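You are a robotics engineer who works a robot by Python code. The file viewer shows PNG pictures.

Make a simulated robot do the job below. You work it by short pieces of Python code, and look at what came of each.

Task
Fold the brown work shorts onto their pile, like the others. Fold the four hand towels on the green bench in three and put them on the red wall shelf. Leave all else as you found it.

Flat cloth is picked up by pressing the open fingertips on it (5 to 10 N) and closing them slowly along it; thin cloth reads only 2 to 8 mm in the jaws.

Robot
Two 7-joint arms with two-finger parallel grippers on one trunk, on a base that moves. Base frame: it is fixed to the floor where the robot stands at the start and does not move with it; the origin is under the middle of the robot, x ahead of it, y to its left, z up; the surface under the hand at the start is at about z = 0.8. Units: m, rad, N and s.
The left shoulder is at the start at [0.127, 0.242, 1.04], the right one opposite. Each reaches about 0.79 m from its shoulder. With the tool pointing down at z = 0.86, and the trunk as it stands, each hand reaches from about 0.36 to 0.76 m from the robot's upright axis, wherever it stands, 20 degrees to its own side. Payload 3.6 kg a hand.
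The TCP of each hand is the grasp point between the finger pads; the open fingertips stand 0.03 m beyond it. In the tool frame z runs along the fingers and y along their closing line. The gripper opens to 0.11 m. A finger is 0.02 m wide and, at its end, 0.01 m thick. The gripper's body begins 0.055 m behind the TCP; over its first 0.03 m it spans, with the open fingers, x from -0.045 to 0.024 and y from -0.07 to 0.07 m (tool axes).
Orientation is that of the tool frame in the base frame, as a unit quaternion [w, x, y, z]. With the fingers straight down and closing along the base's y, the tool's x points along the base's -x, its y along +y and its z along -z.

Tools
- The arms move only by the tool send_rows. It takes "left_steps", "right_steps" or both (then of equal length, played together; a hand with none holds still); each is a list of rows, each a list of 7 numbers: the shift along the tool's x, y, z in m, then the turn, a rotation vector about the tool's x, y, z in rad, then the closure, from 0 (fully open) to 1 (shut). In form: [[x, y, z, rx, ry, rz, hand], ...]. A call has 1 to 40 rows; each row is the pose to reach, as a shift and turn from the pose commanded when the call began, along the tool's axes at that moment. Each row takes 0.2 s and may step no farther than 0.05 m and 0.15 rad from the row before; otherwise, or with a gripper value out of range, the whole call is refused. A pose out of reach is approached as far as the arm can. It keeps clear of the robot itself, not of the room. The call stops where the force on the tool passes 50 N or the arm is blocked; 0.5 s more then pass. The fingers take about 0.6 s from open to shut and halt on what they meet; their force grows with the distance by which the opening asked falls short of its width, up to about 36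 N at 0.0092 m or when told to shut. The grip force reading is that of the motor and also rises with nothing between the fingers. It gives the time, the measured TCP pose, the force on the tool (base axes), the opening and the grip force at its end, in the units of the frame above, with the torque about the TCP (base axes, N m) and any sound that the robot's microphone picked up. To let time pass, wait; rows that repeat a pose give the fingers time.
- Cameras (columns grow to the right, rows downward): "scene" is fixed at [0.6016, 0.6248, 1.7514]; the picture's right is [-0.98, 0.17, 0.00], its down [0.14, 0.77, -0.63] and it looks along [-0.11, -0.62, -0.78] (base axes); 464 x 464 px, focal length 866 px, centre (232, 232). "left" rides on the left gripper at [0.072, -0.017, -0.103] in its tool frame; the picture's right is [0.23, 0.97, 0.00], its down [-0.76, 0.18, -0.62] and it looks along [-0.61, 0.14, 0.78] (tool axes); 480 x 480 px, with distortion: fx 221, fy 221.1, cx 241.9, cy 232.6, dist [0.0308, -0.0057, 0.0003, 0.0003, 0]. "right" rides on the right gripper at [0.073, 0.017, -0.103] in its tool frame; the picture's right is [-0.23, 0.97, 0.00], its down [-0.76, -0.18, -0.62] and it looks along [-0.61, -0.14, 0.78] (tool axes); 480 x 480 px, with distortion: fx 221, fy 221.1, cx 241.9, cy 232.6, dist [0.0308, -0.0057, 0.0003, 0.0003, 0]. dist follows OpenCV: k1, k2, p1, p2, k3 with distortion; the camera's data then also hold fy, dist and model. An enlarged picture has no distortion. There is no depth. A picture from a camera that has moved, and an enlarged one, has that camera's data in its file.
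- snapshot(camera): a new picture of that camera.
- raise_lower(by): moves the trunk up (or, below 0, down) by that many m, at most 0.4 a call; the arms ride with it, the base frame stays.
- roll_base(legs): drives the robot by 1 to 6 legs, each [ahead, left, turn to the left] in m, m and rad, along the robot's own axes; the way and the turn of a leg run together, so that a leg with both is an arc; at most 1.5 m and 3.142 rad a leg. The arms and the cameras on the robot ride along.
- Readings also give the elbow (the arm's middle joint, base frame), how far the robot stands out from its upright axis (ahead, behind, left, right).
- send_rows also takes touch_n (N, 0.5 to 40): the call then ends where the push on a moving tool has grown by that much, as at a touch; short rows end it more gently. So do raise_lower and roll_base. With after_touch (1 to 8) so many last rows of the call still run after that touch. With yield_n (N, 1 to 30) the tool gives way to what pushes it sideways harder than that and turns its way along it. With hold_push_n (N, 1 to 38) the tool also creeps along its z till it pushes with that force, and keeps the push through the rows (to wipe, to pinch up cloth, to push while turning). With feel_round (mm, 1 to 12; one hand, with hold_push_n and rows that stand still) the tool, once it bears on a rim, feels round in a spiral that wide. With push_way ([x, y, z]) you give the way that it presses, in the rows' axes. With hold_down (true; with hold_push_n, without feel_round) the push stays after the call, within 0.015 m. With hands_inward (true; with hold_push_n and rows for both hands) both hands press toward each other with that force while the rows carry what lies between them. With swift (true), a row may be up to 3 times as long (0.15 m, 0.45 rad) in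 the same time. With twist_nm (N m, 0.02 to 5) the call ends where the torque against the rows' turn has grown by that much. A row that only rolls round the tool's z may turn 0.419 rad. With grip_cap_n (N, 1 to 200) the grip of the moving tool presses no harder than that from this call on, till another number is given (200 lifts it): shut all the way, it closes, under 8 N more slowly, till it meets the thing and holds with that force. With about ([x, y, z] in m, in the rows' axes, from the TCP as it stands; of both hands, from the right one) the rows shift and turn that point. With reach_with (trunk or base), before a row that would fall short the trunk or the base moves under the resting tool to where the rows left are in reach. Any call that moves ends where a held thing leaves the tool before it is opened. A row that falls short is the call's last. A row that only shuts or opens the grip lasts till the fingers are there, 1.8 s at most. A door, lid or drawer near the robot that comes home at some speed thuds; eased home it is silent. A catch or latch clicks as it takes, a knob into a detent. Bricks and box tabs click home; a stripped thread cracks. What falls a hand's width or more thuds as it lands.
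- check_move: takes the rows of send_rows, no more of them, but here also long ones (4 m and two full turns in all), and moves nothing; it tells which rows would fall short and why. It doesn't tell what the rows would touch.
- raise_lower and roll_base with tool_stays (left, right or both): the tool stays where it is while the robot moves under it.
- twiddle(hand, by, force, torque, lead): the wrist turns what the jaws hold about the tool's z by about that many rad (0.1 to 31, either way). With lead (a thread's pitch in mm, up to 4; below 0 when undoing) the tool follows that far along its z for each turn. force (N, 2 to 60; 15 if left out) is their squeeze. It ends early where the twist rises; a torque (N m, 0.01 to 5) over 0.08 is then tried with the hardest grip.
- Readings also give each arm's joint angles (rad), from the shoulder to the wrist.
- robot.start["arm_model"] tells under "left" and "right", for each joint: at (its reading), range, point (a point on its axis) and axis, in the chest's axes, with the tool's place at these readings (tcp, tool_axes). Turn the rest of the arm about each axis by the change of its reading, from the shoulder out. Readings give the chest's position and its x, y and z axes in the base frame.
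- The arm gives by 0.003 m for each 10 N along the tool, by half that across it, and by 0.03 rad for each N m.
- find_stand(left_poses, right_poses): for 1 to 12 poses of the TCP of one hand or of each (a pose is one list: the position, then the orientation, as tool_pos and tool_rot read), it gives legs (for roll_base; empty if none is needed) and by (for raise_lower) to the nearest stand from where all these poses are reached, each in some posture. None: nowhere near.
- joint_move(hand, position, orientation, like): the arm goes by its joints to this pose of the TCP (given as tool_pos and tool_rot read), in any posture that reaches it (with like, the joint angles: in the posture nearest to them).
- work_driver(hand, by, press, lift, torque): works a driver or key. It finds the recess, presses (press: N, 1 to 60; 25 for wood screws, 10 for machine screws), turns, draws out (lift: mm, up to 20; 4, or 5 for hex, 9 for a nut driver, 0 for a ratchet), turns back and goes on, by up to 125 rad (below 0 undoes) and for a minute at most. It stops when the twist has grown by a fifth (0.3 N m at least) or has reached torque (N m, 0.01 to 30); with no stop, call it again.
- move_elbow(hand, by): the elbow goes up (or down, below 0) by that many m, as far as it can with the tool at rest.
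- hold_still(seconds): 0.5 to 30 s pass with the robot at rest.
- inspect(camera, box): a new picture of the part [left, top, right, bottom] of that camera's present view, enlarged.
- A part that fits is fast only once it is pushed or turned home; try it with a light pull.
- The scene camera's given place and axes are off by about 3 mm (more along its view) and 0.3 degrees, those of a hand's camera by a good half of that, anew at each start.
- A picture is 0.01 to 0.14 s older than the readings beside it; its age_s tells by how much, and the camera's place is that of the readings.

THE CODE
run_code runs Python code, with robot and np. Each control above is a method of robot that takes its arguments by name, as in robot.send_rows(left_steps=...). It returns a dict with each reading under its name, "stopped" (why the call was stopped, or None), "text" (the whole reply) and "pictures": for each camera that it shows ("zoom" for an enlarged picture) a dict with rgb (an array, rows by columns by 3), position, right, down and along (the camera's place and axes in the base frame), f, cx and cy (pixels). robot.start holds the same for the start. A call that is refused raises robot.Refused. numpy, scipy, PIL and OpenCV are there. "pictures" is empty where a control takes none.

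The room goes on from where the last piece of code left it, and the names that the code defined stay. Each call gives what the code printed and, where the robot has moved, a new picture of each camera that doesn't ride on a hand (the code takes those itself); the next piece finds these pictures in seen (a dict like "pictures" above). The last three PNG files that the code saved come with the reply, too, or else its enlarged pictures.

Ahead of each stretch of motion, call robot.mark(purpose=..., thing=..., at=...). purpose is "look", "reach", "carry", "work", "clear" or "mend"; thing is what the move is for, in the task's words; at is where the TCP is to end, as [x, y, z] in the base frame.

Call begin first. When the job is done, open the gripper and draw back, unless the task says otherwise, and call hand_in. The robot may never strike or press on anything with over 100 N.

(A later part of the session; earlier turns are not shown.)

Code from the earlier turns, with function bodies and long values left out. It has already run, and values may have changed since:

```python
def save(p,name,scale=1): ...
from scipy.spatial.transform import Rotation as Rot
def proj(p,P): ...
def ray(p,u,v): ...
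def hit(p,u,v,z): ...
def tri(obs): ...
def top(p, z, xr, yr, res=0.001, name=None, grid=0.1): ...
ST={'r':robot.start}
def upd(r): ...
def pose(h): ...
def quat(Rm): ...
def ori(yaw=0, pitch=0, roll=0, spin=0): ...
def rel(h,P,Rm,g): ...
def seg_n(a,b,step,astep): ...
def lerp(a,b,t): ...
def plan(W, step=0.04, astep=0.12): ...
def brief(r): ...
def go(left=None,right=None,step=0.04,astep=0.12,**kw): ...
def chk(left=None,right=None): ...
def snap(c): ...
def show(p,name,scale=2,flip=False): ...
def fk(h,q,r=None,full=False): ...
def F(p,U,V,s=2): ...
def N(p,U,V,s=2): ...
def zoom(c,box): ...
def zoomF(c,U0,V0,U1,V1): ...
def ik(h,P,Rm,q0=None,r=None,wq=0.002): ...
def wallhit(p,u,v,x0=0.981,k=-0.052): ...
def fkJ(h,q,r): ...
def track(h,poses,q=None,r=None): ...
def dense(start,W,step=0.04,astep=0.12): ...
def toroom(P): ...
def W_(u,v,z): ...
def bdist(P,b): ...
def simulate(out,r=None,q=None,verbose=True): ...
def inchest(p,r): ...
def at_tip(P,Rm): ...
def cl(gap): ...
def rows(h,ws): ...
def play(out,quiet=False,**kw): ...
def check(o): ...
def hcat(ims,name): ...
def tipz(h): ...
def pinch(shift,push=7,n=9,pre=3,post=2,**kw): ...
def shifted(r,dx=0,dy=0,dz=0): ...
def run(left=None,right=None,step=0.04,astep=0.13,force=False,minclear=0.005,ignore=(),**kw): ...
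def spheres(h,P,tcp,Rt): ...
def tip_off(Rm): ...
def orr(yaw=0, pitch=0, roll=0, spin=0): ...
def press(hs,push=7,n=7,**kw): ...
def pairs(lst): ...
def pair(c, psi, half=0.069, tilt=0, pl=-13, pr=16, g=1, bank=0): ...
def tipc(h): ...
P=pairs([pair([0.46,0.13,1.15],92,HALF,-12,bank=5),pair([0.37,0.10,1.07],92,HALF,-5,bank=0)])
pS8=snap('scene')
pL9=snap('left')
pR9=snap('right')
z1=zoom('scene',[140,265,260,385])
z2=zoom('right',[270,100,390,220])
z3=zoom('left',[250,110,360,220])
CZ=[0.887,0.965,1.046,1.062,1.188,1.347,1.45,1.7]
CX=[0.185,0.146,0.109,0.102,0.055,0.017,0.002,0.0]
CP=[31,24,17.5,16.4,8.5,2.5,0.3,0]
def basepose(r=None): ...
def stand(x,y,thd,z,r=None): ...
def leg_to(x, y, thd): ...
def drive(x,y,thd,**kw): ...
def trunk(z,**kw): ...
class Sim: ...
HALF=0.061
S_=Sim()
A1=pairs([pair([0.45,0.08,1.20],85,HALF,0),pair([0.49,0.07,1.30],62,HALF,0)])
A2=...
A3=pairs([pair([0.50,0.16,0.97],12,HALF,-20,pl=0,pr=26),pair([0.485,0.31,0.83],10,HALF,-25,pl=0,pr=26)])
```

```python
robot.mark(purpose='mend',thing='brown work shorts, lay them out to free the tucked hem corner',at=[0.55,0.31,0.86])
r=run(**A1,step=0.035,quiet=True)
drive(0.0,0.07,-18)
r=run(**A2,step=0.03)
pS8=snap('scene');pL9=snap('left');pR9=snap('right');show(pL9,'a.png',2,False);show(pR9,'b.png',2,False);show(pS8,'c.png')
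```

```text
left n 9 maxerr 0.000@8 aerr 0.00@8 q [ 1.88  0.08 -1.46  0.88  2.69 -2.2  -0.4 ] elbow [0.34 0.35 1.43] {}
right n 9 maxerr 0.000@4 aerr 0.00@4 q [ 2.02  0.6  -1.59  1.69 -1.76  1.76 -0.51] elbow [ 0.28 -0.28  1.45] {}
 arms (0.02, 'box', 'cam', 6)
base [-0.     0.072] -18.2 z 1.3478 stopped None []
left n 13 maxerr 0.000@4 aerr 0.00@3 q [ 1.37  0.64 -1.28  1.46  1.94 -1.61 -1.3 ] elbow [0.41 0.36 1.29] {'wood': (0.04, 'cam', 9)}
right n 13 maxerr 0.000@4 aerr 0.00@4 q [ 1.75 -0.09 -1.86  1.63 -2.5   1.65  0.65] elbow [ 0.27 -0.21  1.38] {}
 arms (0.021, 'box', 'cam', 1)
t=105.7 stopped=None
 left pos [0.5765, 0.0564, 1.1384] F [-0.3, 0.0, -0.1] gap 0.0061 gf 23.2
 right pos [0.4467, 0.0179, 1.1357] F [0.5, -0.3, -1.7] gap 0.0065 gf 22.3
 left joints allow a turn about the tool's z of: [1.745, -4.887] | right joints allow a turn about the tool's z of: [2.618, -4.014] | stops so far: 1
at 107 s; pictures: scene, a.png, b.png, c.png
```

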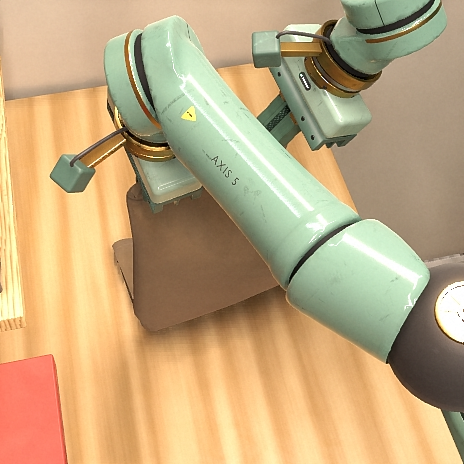

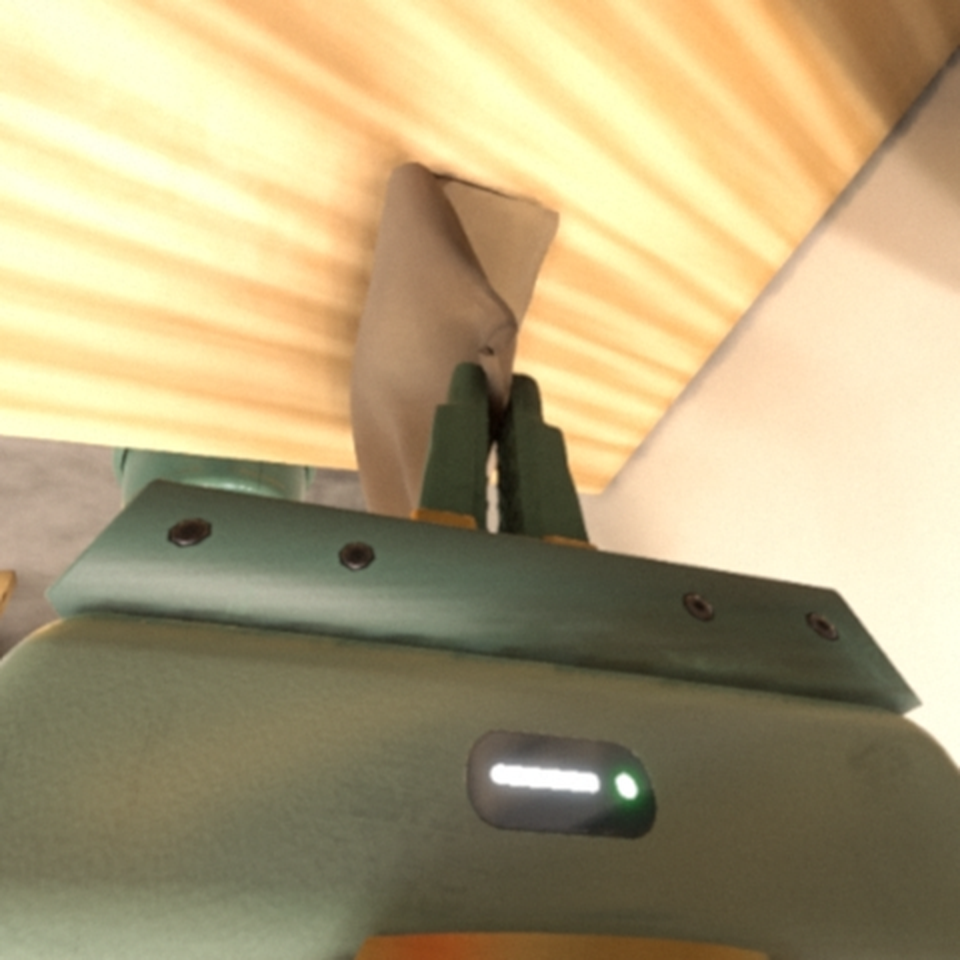

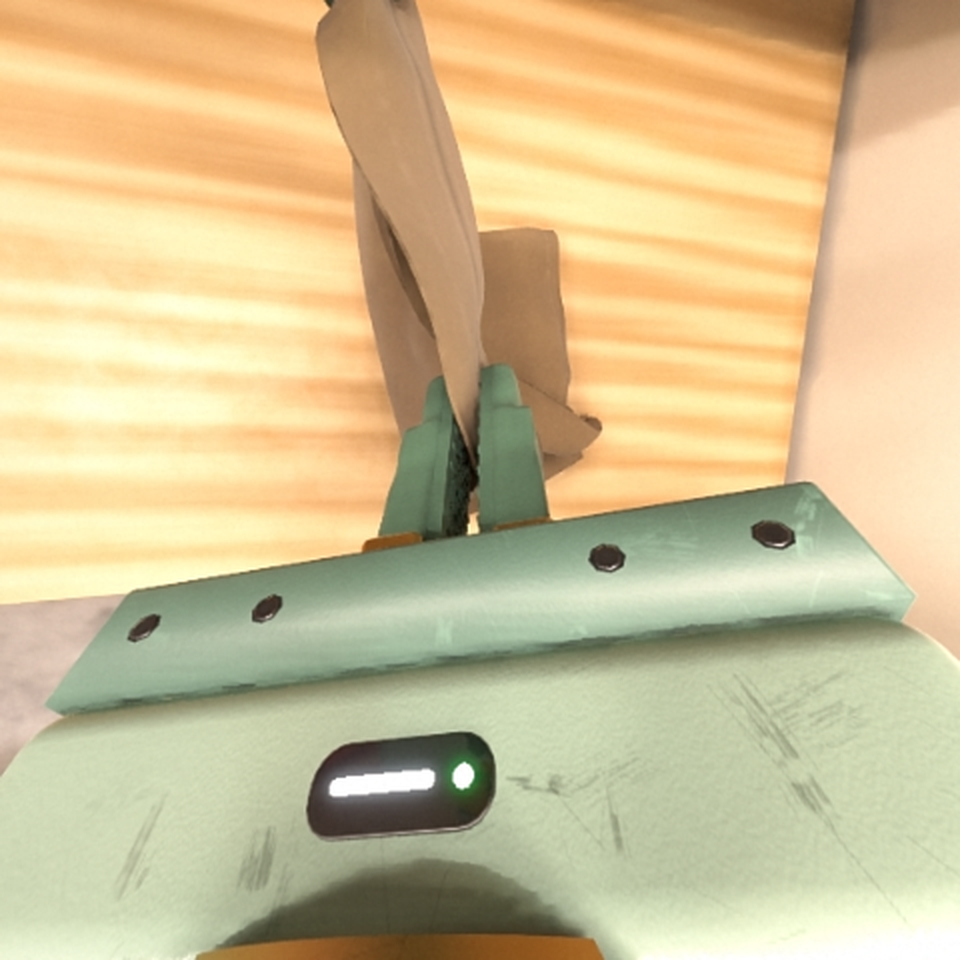

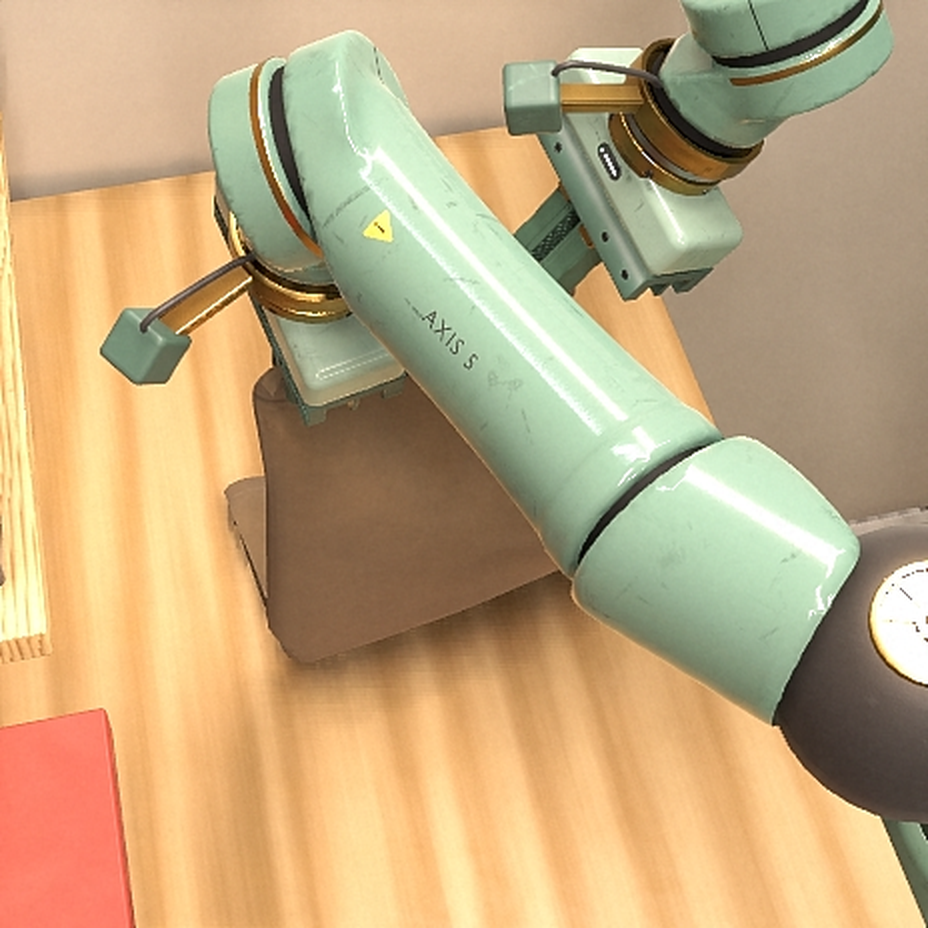

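```python
S_=Sim(); S_.stand(-0.03,0.15,-12); S_.stand(z=1.20)
A3=pairs([pair([0.50,0.24,0.90],12,HALF,-22,pl=0,pr=26),pair([0.485,0.315,0.822],10,HALF,-25,pl=0,pr=26)])
S_.go(**A3)
S_=Sim(); S_.stand(-0.03,0.20,-18); S_.stand(z=1.20)
S_.go(**A3)
S_=Sim(); S_.stand(-0.06,0.22,-22); S_.stand(z=1.20)
S_.go(**A3);
```

```text
stand [ -0.03   0.15 -12.     1.35] err 0.000 {'left': [0.54, 0.2, 1.14], 'right': [0.42, 0.15, 1.14]}
left n 1 maxerr 0.000@0 aerr 0.00@0 q [ 1.36  0.64 -1.27  1.46  1.94 -1.62 -1.3 ] elbow [0.34 0.48 1.29] {}
right n 1 maxerr 0.000@0 aerr 0.00@0 q [ 1.75 -0.09 -1.86  1.63 -2.5   1.65  0.64] elbow [ 0.27 -0.1   1.38] {}
 arms (0.026, 'box', 'cam', 0)
stand [ -0.03   0.15 -12.     1.2 ] err 0.000 {'left': [0.54, 0.2, 0.99], 'right': [0.42, 0.15, 0.99]}
left n 1 maxerr 0.000@0 aerr 0.00@0 q [ 1.43  0.72 -1.25  1.65  1.92 -1.63 -1.19] elbow [0.37 0.5  1.14] {}
right n 1 maxerr 0.000@0 aerr 0.00@0 q [ 1.86 -0.1  -1.84  1.74 -2.54  1.73  0.71] elbow [ 0.3  -0.11  1.23] {}
 arms (0.026, 'box', 'cam', 0)
left n 6 maxerr 0.000@5 aerr 0.00@5 q [ 1.    0.98 -1.11  1.52  1.87 -1.28 -2.02] elbow [0.29 0.58 1.08] {'pile': (0.035, 'body', 5)}
right n 6 maxerr 0.092@5 aerr 0.26@5 q [ 1.54 -0.35 -1.9   1.34 -2.56  1.65  0.82] elbow [ 0.29 -0.03  1.14] {}
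 arms (0.025, 'box', 'cam', 0)
stand [ -0.03   0.2  -18.     1.35] err 0.000 {'left': [0.55, 0.19, 1.14], 'right': [0.42, 0.15, 1.14]}
left n 1 maxerr 0.000@0 aerr 0.00@0 q [ 1.36  0.64 -1.27  1.46  1.94 -1.62 -1.3 ] elbow [0.38 0.49 1.29] {}
right n 1 maxerr 0.000@0 aerr 0.00@0 q [ 1.75 -0.09 -1.86  1.63 -2.5   1.65  0.64] elbow [ 0.24 -0.08  1.38] {}
 arms (0.026, 'box', 'cam', 0)
stand [ -0.03   0.2  -18.     1.2 ] err 0.000 {'left': [0.55, 0.19, 0.99], 'right': [0.42, 0.15, 0.99]}
left n 1 maxerr 0.000@0 aerr 0.00@0 q [ 1.43  0.72 -1.25  1.65  1.92 -1.63 -1.19] elbow [0.4  0.51 1.14] {}
right n 1 maxerr 0.000@0 aerr 0.00@0 q [ 1.86 -0.1  -1.84  1.74 -2.54  1.73  0.71] elbow [ 0.27 -0.09  1.23] {}
 arms (0.026, 'box', 'cam', 0)
left n 6 maxerr 0.000@5 aerr 0.00@5 q [ 0.97  1.06 -1.14  1.64  1.8  -1.18 -1.89] elbow [0.32 0.61 1.09] {'pile': (0.035, 'body', 5)}
right n 6 maxerr 0.081@5 aerr 0.28@5 q [ 1.53 -0.33 -1.92  1.41 -2.58  1.56  0.81] elbow [ 0.27 -0.02  1.14] {}
 arms (0.025, 'box', 'cam', 1)
stand [ -0.06   0.22 -22.     1.35] err 0.000 {'left': [0.51, 0.17, 1.14], 'right': [0.38, 0.14, 1.14]}
left n 1 maxerr 0.000@0 aerr 0.00@0 q [ 1.36  0.64 -1.27  1.46  1.94 -1.62 -1.3 ] elbow [0.37 0.48 1.29] {}
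right n 1 maxerr 0.000@0 aerr 0.00@0 q [ 1.75 -0.09 -1.86  1.63 -2.5   1.65  0.64] elbow [ 0.19 -0.08  1.38] {}
 arms (0.026, 'box', 'cam', 0)
stand [ -0.06   0.22 -22.     1.2 ] err 0.000 {'left': [0.51, 0.17, 0.99], 'right': [0.38, 0.14, 0.99]}
left n 1 maxerr 0.000@0 aerr 0.00@0 q [ 1.43  0.72 -1.25  1.65  1.92 -1.63 -1.19] elbow [0.39 0.5  1.14] {}
right n 1 maxerr 0.000@0 aerr 0.00@0 q [ 1.86 -0.1  -1.84  1.74 -2.54  1.73  0.71] elbow [ 0.22 -0.09  1.23] {}
 arms (0.026, 'box', 'cam', 0)
left n 7 maxerr 0.000@6 aerr 0.00@6 q [ 0.98  1.07 -1.12  1.57  1.82 -1.18 -1.91] elbow [0.32 0.61 1.09] {'pile': (0.035, 'body', 6)}
right n 7 maxerr 0.073@6 aerr 0.30@6 q [ 1.45 -0.38 -1.87  1.19 -2.56  1.5   0.59] elbow [0.22 0.   1.12] {}
 arms (0.026, 'box', 'cam', 2)
at 107 s; pictures: none, as the robot has not moved
```

```python
S_=Sim(); S_.stand(-0.02,0.17,-15); S_.stand(z=1.17); S_.stand(-0.04,0.27,-13); S_.stand(z=1.09)
A3=pairs([pair([0.485,0.315,0.822],10,HALF,-25,pl=0,pr=26)])
S_.go(**A3)
drive(-0.02,0.17,-15); trunk(1.17); drive(-0.04,0.27,-13); trunk(1.09)
r=run(**A3,step=0.02)
pS8=snap('scene');pL9=snap('left');pR9=snap('right');show(pL9,'a.png',2,False);show(pR9,'b.png',2,False);show(pS8,'c.png')
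```

```text
stand [ -0.02   0.17 -15.     1.35] err 0.000 {'left': [0.56, 0.19, 1.14], 'right': [0.43, 0.14, 1.14]}
left n 1 maxerr 0.000@0 aerr 0.00@0 q [ 1.36  0.64 -1.27  1.46  1.94 -1.62 -1.3 ] elbow [0.37 0.48 1.29] {}
right n 1 maxerr 0.000@0 aerr 0.00@0 q [ 1.75 -0.09 -1.86  1.63 -2.5   1.65  0.64] elbow [ 0.26 -0.1   1.38] {}
 arms (0.026, 'box', 'cam', 0)
stand [ -0.02   0.17 -15.     1.17] err 0.000 {'left': [0.56, 0.19, 0.96], 'right': [0.43, 0.14, 0.96]}
left n 1 maxerr 0.000@0 aerr 0.00@0 q [ 1.45  0.74 -1.25  1.7   1.92 -1.63 -1.16] elbow [0.4 0.5 1.1] {}
right n 1 maxerr 0.000@0 aerr 0.00@0 q [ 1.89 -0.1  -1.84  1.77 -2.55  1.76  0.73] elbow [ 0.31 -0.11  1.2 ] {}
 arms (0.026, 'box', 'cam', 0)
stand [ -0.04   0.27 -13.     1.17] err 0.000 {'left': [0.54, 0.31, 0.96], 'right': [0.41, 0.26, 0.96]}
left n 1 maxerr 0.000@0 aerr 0.00@0 q [ 1.45  0.74 -1.25  1.7   1.92 -1.63 -1.16] elbow [0.37 0.62 1.1 ] {}
right n 1 maxerr 0.000@0 aerr 0.00@0 q [ 1.89 -0.1  -1.84  1.77 -2.55  1.76  0.73] elbow [0.3  0.01 1.2 ] {}
 arms (0.026, 'box', 'cam', 0)
stand [ -0.04   0.27 -13.     1.09] err 0.000 {'left': [0.54, 0.31, 0.88], 'right': [0.41, 0.26, 0.88]}
left n 1 maxerr 0.000@0 aerr 0.00@0 q [ 1.5   0.8  -1.23  1.83  1.91 -1.65 -1.08] elbow [0.39 0.63 1.02] {}
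right n 1 maxerr 0.000@0 aerr 0.00@0 q [ 1.98 -0.12 -1.83  1.85 -2.58  1.83  0.78] elbow [0.32 0.01 1.12] {}
 arms (0.026, 'box', 'cam', 0)
left n 2 maxerr 0.000@1 aerr 0.00@1 q [ 1.35  0.89 -1.14  1.81  1.88 -1.51 -1.47] elbow [0.37 0.66 1.  ] {'pile': (0.035, 'body', 1)}
right n 2 maxerr 0.026@1 aerr 0.10@1 q [ 1.91 -0.27 -1.86  1.66 -2.58  1.89  0.86] elbow [0.32 0.05 1.1 ] {}
 arms (0.025, 'box', 'cam', 0)
base [-0.02   0.169] -15.0 z 1.3473 stopped None []
chest [0.0381, 0.1539, 1.1701] stopped None []
base [-0.039  0.269] -13.1 z 1.1698 stopped None []
chest [0.0491, 0.2499, 1.0906] stopped None []
left n 4 maxerr 0.000@3 aerr 0.00@3 q [ 1.27  0.86 -1.04  1.81  1.87 -1.58 -1.45] elbow [0.36 0.65 0.98] {'pile': (0.035, 'body', 3)}
right n 4 maxerr 0.013@3 aerr 0.05@3 q [ 1.84 -0.33 -1.84  1.59 -2.7   2.02  0.78] elbow [0.32 0.07 1.08] {}
 arms (0.024, 'box', 'cam', 0)
NOT RUN: falls short
every row is in reach
at 116 s; pictures: scene, a.png, b.png, c.png
```

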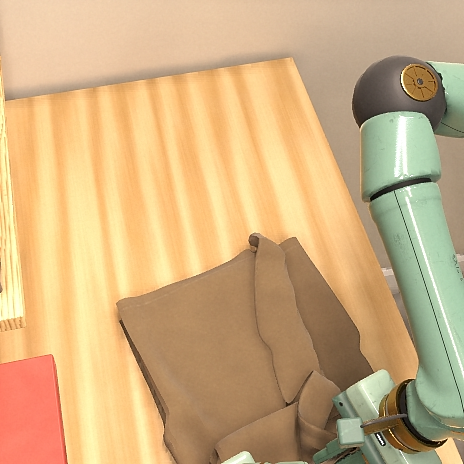

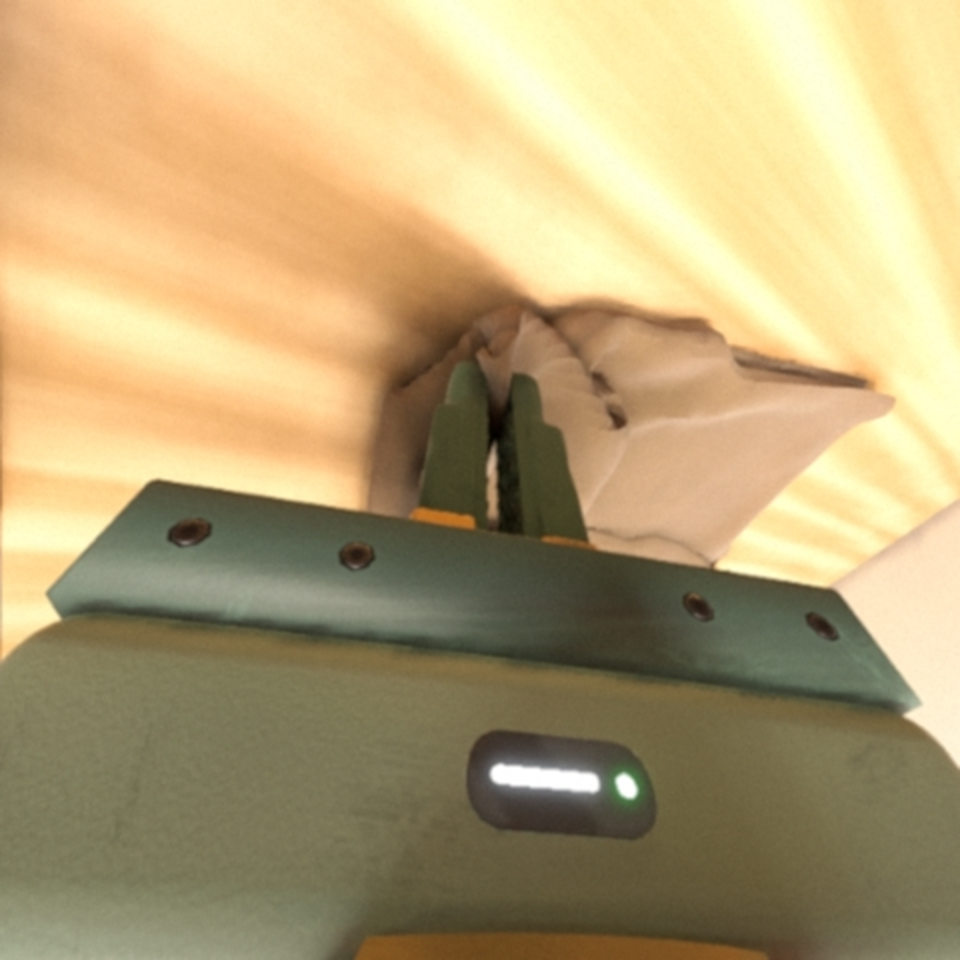

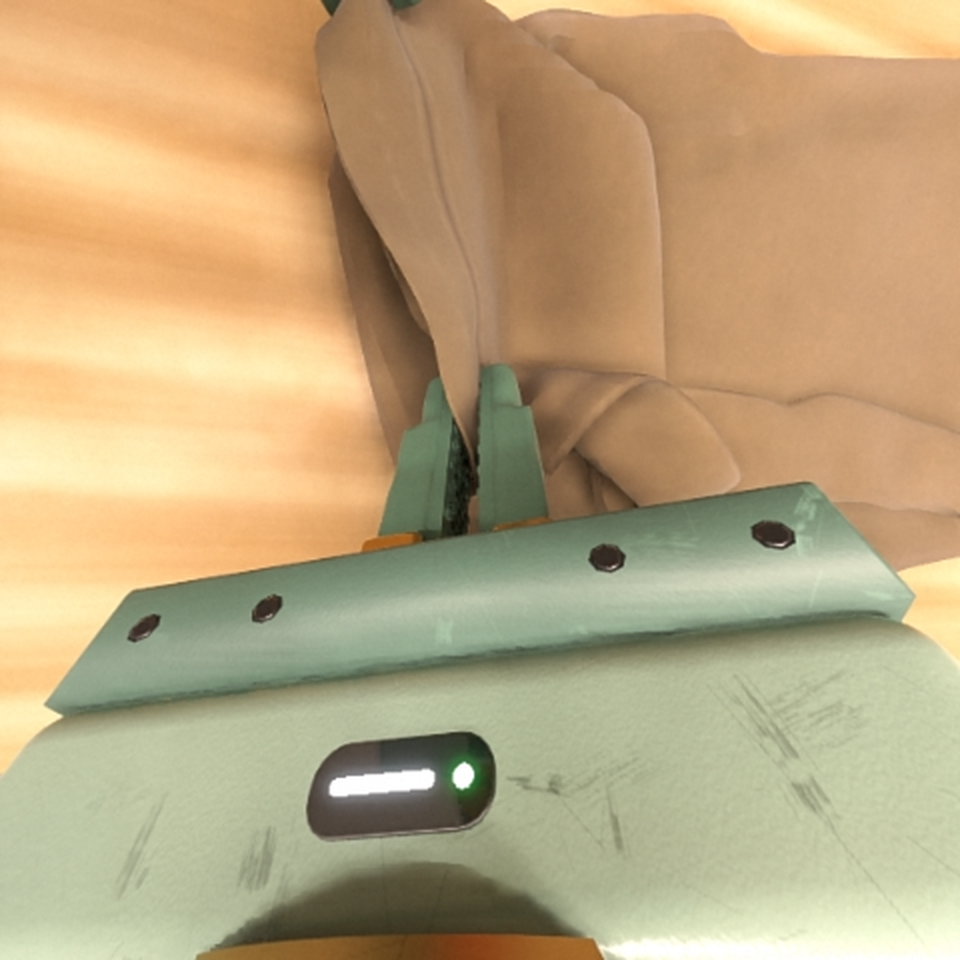

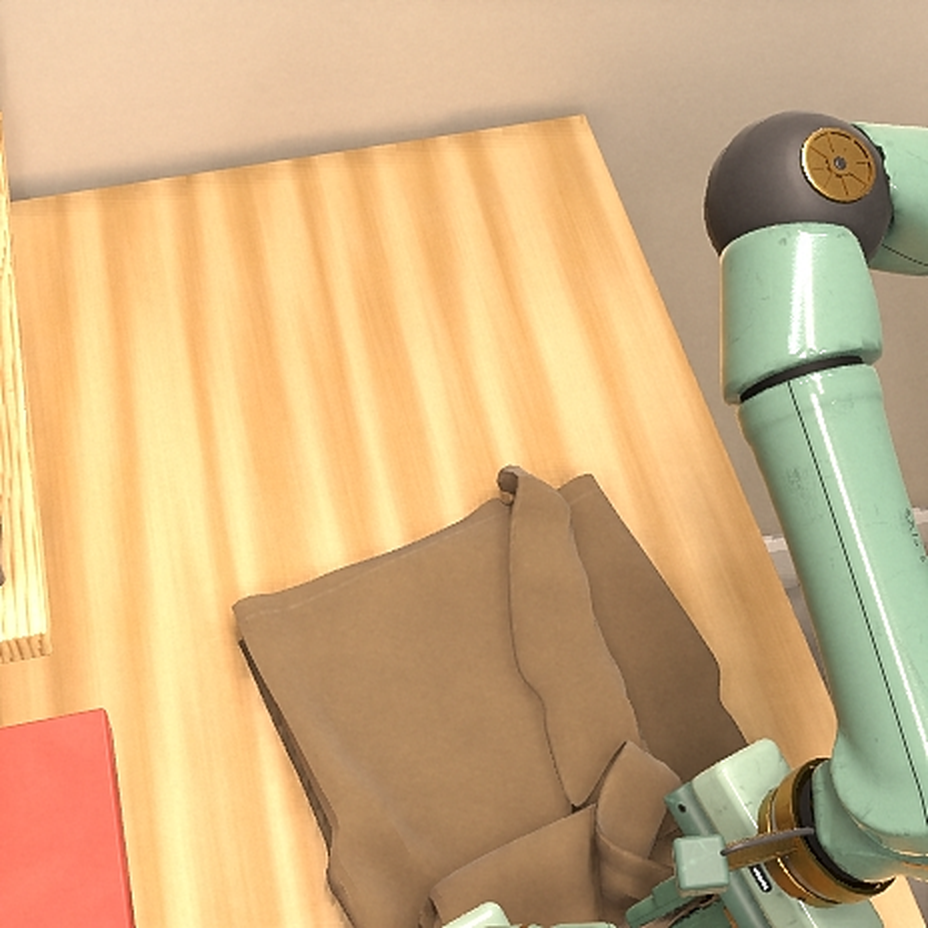

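```python
print(tipc('left'),tipc('right'))
drive(-0.06,0.365,-13)
c=(tipc('left')+tipc('right'))/2; print(c)
A3=pairs([pair([c[0]-0.003,c[1]+0.012,0.82],15,HALF,-12,pl=-2,pr=25)])
r=run(**A3,step=0.02)
pS8=snap('scene');pL9=snap('left');pR9=snap('right');show(pL9,'a.png',2,False);show(pR9,'b.png',2,False);show(pS8,'c.png')
```

```text
[0.53995613 0.29673033 0.85506957] [0.42652332 0.25277064 0.85390607]
base [-0.059  0.363] -13.0 z 1.0906 stopped None []
[0.4632607  0.36849499 0.85308691]
left n 2 maxerr 0.000@0 aerr 0.00@0 q [ 1.44  0.7  -1.21  1.72  1.94 -1.83 -1.13] elbow [0.38 0.7  1.  ] {'pile': (0.044, 'body', 1)}
right n 2 maxerr 0.000@0 aerr 0.00@0 q [ 1.96 -0.16 -1.9   1.79 -2.47  1.63  1.03] elbow [0.3  0.11 1.12] {}
 arms (0.026, 'box', 'cam', 0)
t=118.2 stopped=None
 left pos [0.5186, 0.4038, 0.8489] F [0.2, 0.0, 0.5] gap 0.0061 gf 23.7
 right pos [0.3871, 0.3676, 0.8472] F [0.6, -1.2, 0.9] gap 0.0065 gf 22.3
 left joints allow a turn about the tool's z of: [1.92, -4.712] | right joints allow a turn about the tool's z of: [2.269, -4.363] | stops so far: 1
at 118 s; pictures: scene, a.png, b.png, c.png
```

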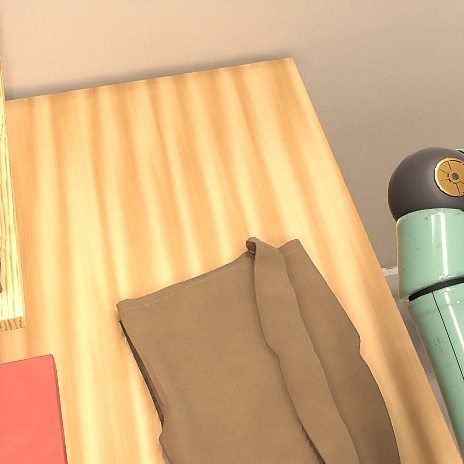

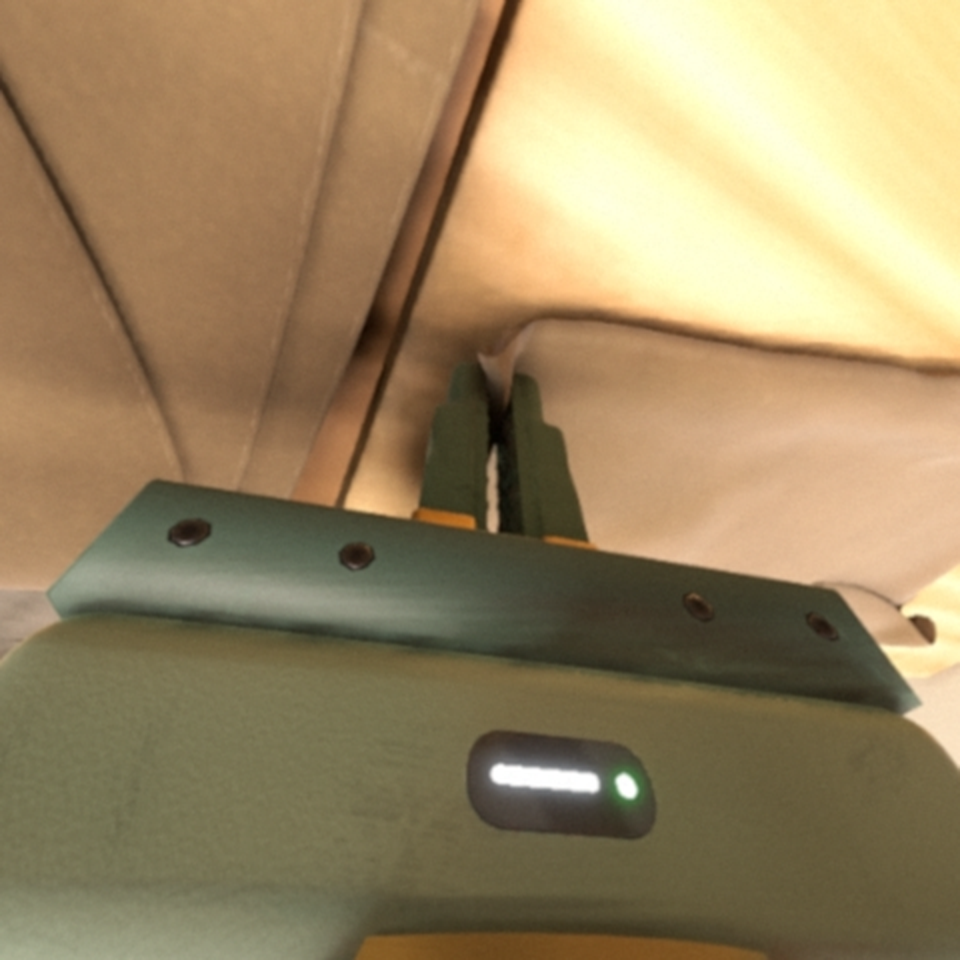

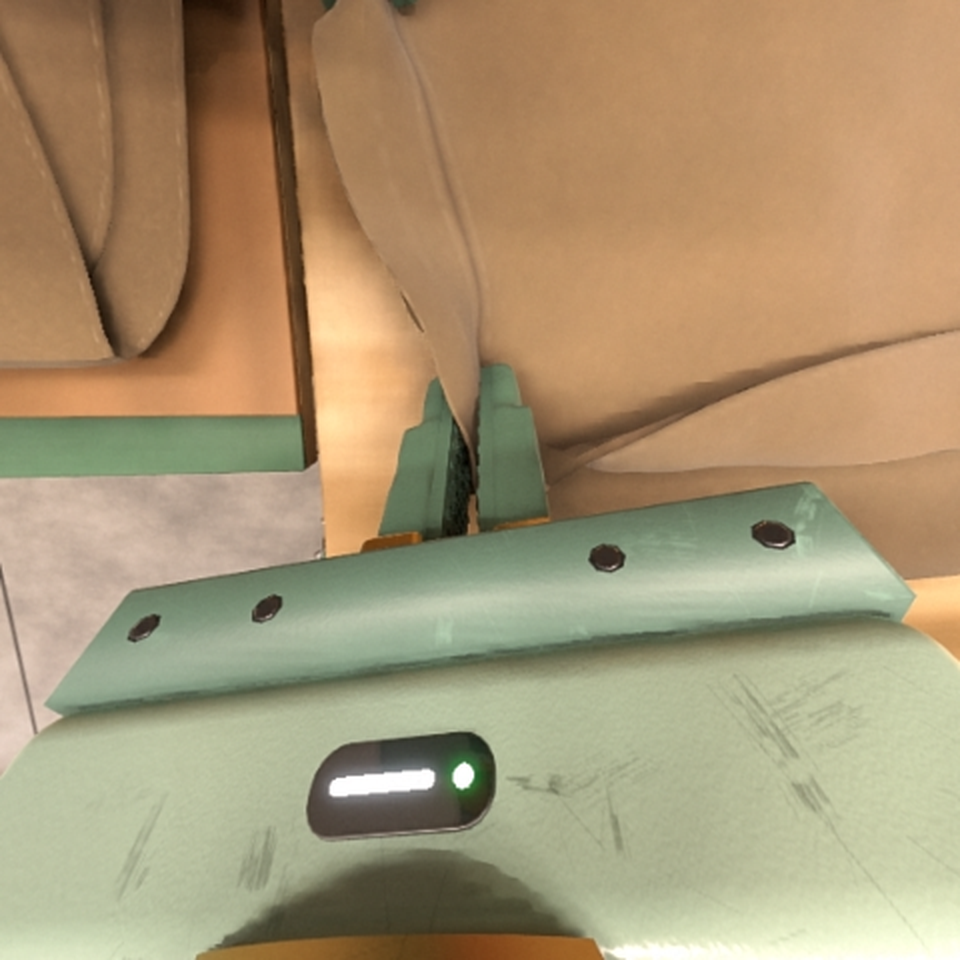

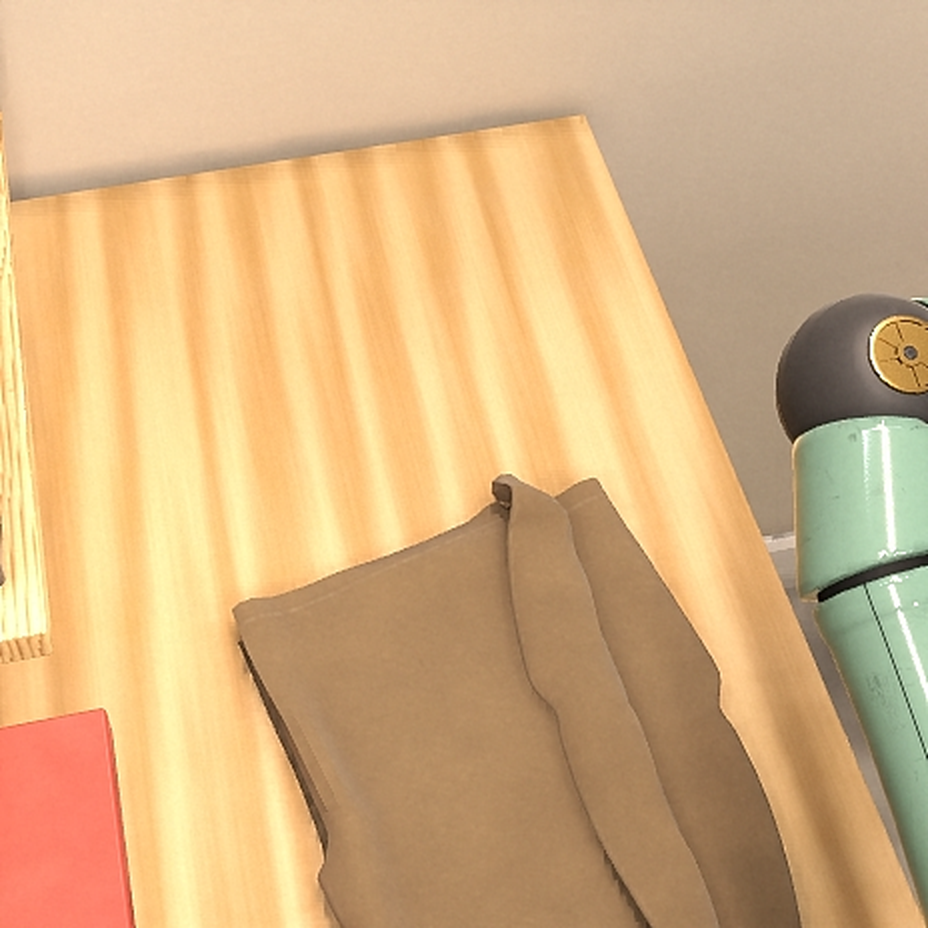

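```python
robot.mark(purpose='mend',thing='brown work shorts, unroll the turned outer seam',at=[0.40,0.26,0.85])
p,Rm=pose('right'); O=orr(10,18,0,180)
r=run(right=[(p+[0,0.004,0.004],Rm,0.75),(p+[0,0.008,0.035],Rm,0.7),([0.385,0.27,0.94],O,1.0)],step=0.025)
pS8=snap('scene');pR9=snap('right');show(pR9,'b.png',2,False)
hcat([top(pR9,0.815,(0.25,0.7),(-0.15,0.45),0.001,None,0.05),top(pS8,0.815,(0.25,0.7),(-0.15,0.25),0.001,None,0.05)],'c.png')
z1=zoom('scene',[225,220,315,310]);show(z1,'a.png')
```

```text
right n 8 maxerr 0.000@0 aerr 0.00@0 q [ 2.05  0.29 -1.67  2.02 -2.19  1.64  0.86] elbow [ 0.27 -0.02  1.15] {}
 arms (0.026, 'box', 'cam', 0)
t=120.7 stopped=None
 left pos [0.5183, 0.4036, 0.8493] F [0.1, -0.2, 0.2] gap 0.0061 gf 23.1
 right pos [0.3848, 0.27, 0.9393] F [0.5, -0.6, 0.5] gap 0.0 gf 24.9
 right joints allow a turn about the tool's z of: [2.618, -4.014] | stops so far: 1
at 121 s; pictures: scene, b.png, c.png, a.png
```

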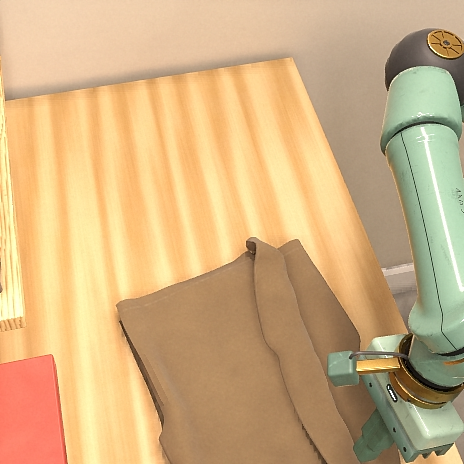

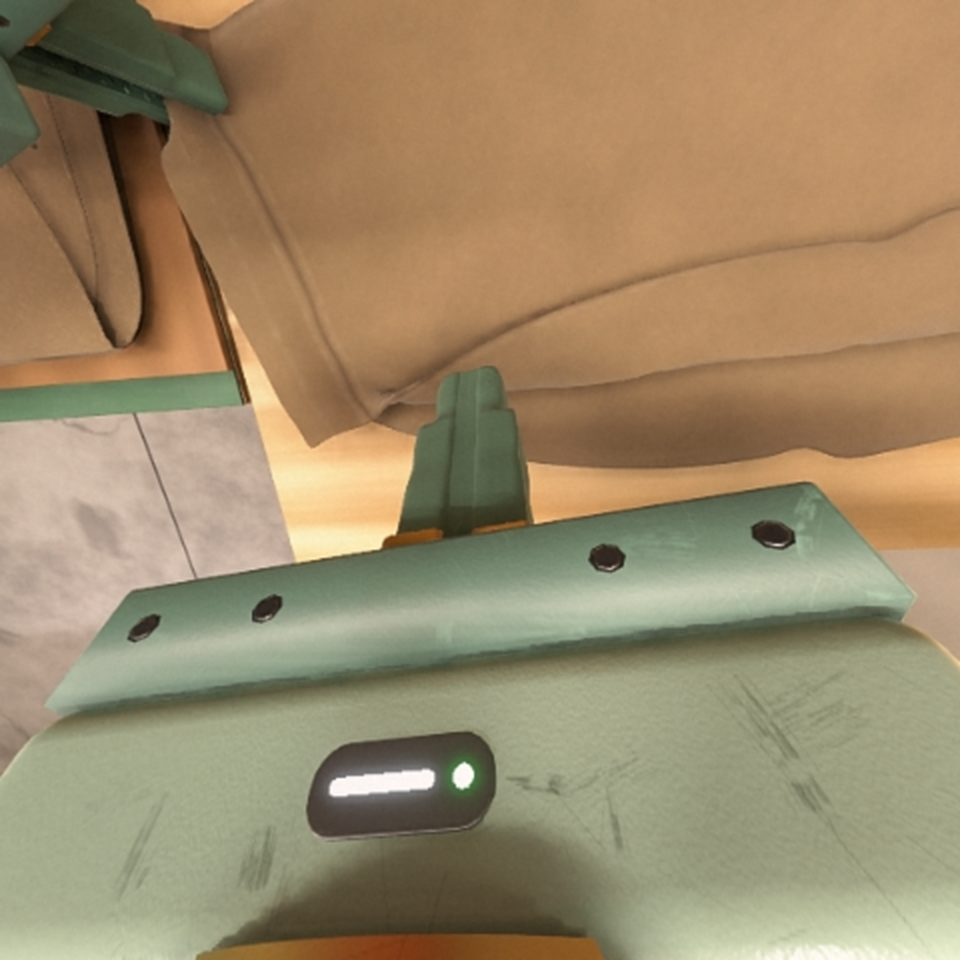

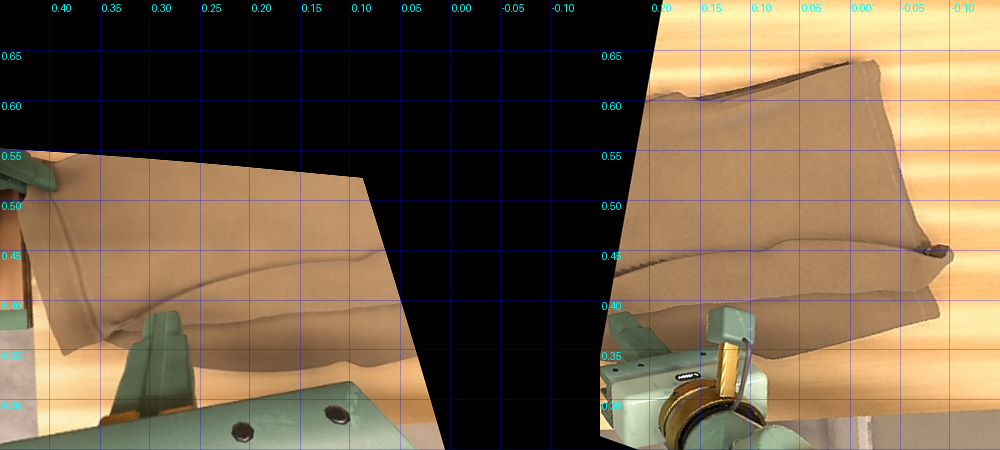

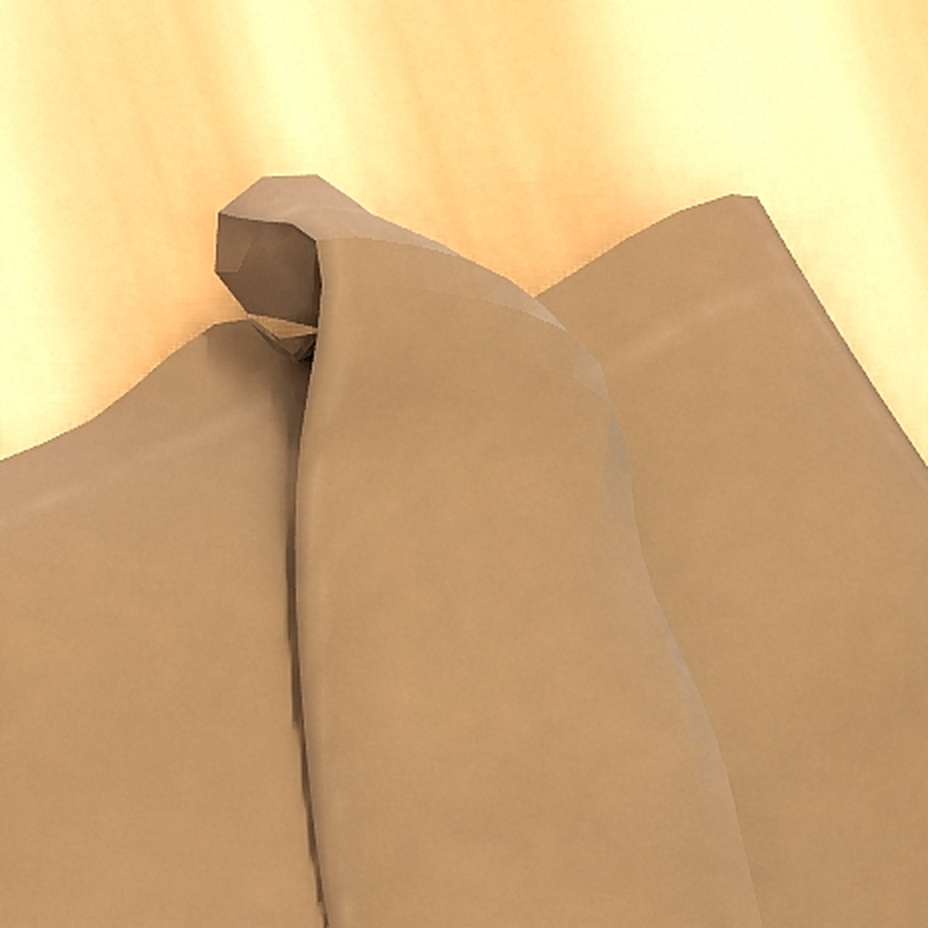

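```python
def tp(P,Rm,g=1): return (np.asarray(P,float)-0.03*Rm.apply([0,0,1]),Rm,g)
O=orr(5,5,-22,180)
r=run(right=[tp([0.405,0.33,0.86],orr(8,18,-15,180)),tp([0.402,0.335,0.818],orr(8,15,-20,180)),tp([0.390,0.27,0.817],orr(6,10,-22,180)),tp([0.392,0.17,0.817],O),tp([0.402,0.07,0.817],O)],step=0.02)
pS8=snap('scene');pR9=snap('right');show(pR9,'b.png',2,False);show(pS8,'a.png')
```

```text
right n 23 maxerr 0.000@4 aerr 0.00@4 q [ 2.1   0.46 -2.12  1.93 -2.24  1.67  0.63] elbow [ 0.24 -0.07  1.15] {'pile': (0.041, 'body', 7)}
 arms (0.005, 'box', 'cam', 7)
t=125.6 stopped=None
 left pos [0.5182, 0.4035, 0.8493] F [0.3, -0.5, 0.0] gap 0.0061 gf 23.7
 right pos [0.3991, 0.0802, 0.8449] F [0.6, -0.7, 0.3] gap 0.0 gf 25.3
 right joints allow a turn about the tool's z of: [2.793, -3.84] | stops so far: 1
at 126 s; pictures: scene, b.png, a.png
```

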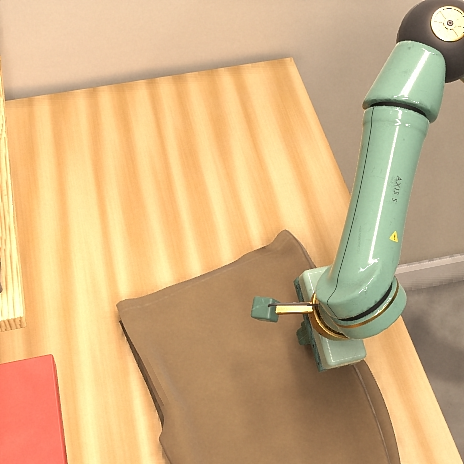

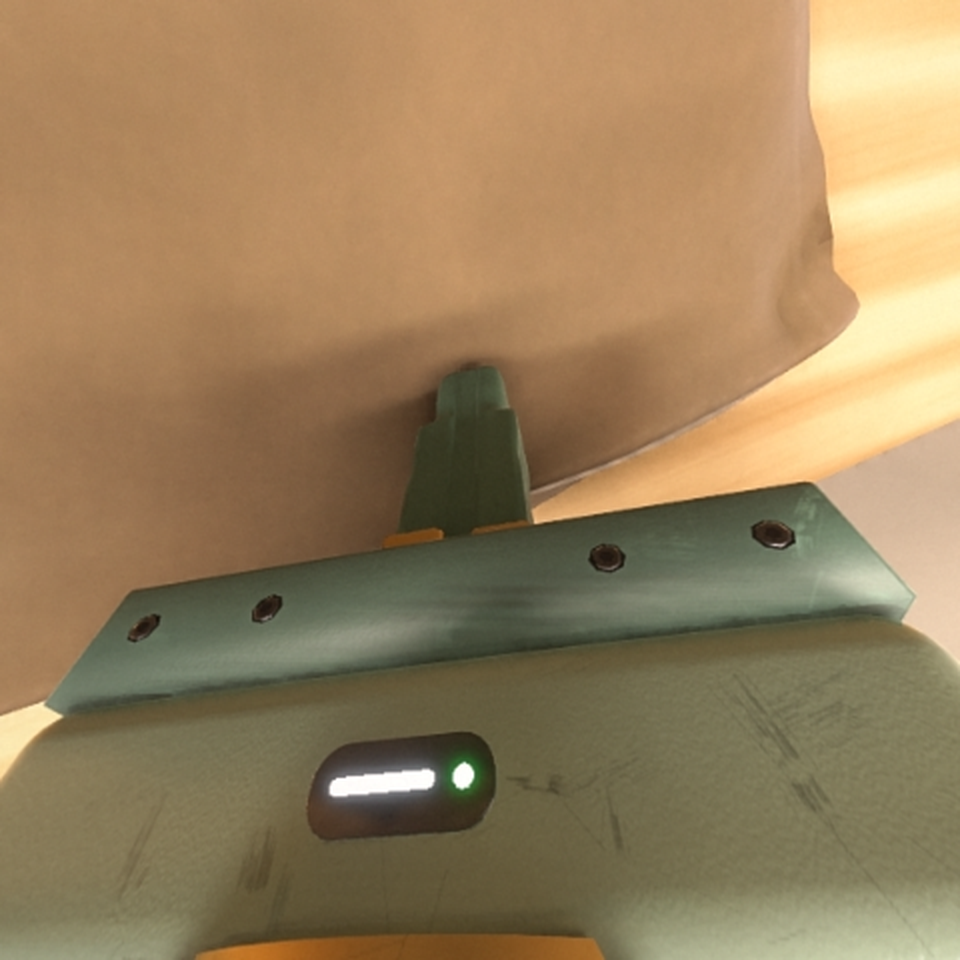

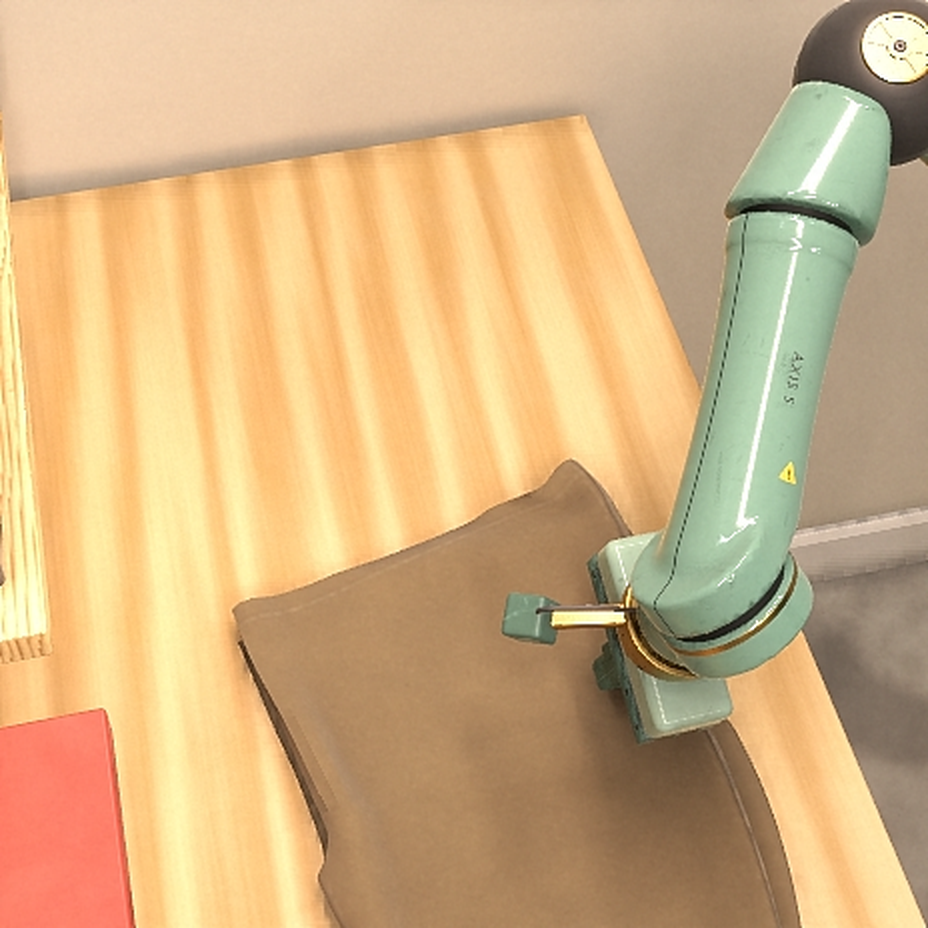

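```python
robot.mark(purpose='reach',thing='brown work shorts, waistband',at=[0.37,0.37,0.835])
ORg=orr(15,24,-6,180)
r=run(right=[tp([0.395,0.12,0.87],orr(8,12,-15,180),0.9),tp([0.385,0.33,0.88],ORg,cl(0.056))],step=0.04)
pS8=snap('scene');pR9=snap('right');show(pR9,'b.png',2,False)
hcat([top(pR9,0.812,(0.28,0.58),(0.2,0.5),0.0006,None,0.05),top(pS8,0.812,(0.25,0.7),(-0.15,0.25),0.0009,None,0.05)],'c.png')
z1=zoom('scene',[235,210,325,300]);show(z1,'a.png')
```

```text
right n 8 maxerr 0.000@0 aerr 0.00@0 q [ 2.07  0.05 -1.79  2.   -2.34  1.6   1.03] elbow [0.29 0.05 1.16] {}
t=127.8 stopped=None
 left pos [0.5183, 0.4033, 0.8493] F [-0.1, -0.3, 0.5] gap 0.0061 gf 23.4
 right pos [0.3722, 0.3295, 0.9065] F [0.1, -0.8, 0.3] gap 0.0561 gf 0.0
 right joints allow a turn about the tool's z of: [2.269, -4.363] | stops so far: 1
at 128 s; pictures: scene, b.png, c.png, a.png
```

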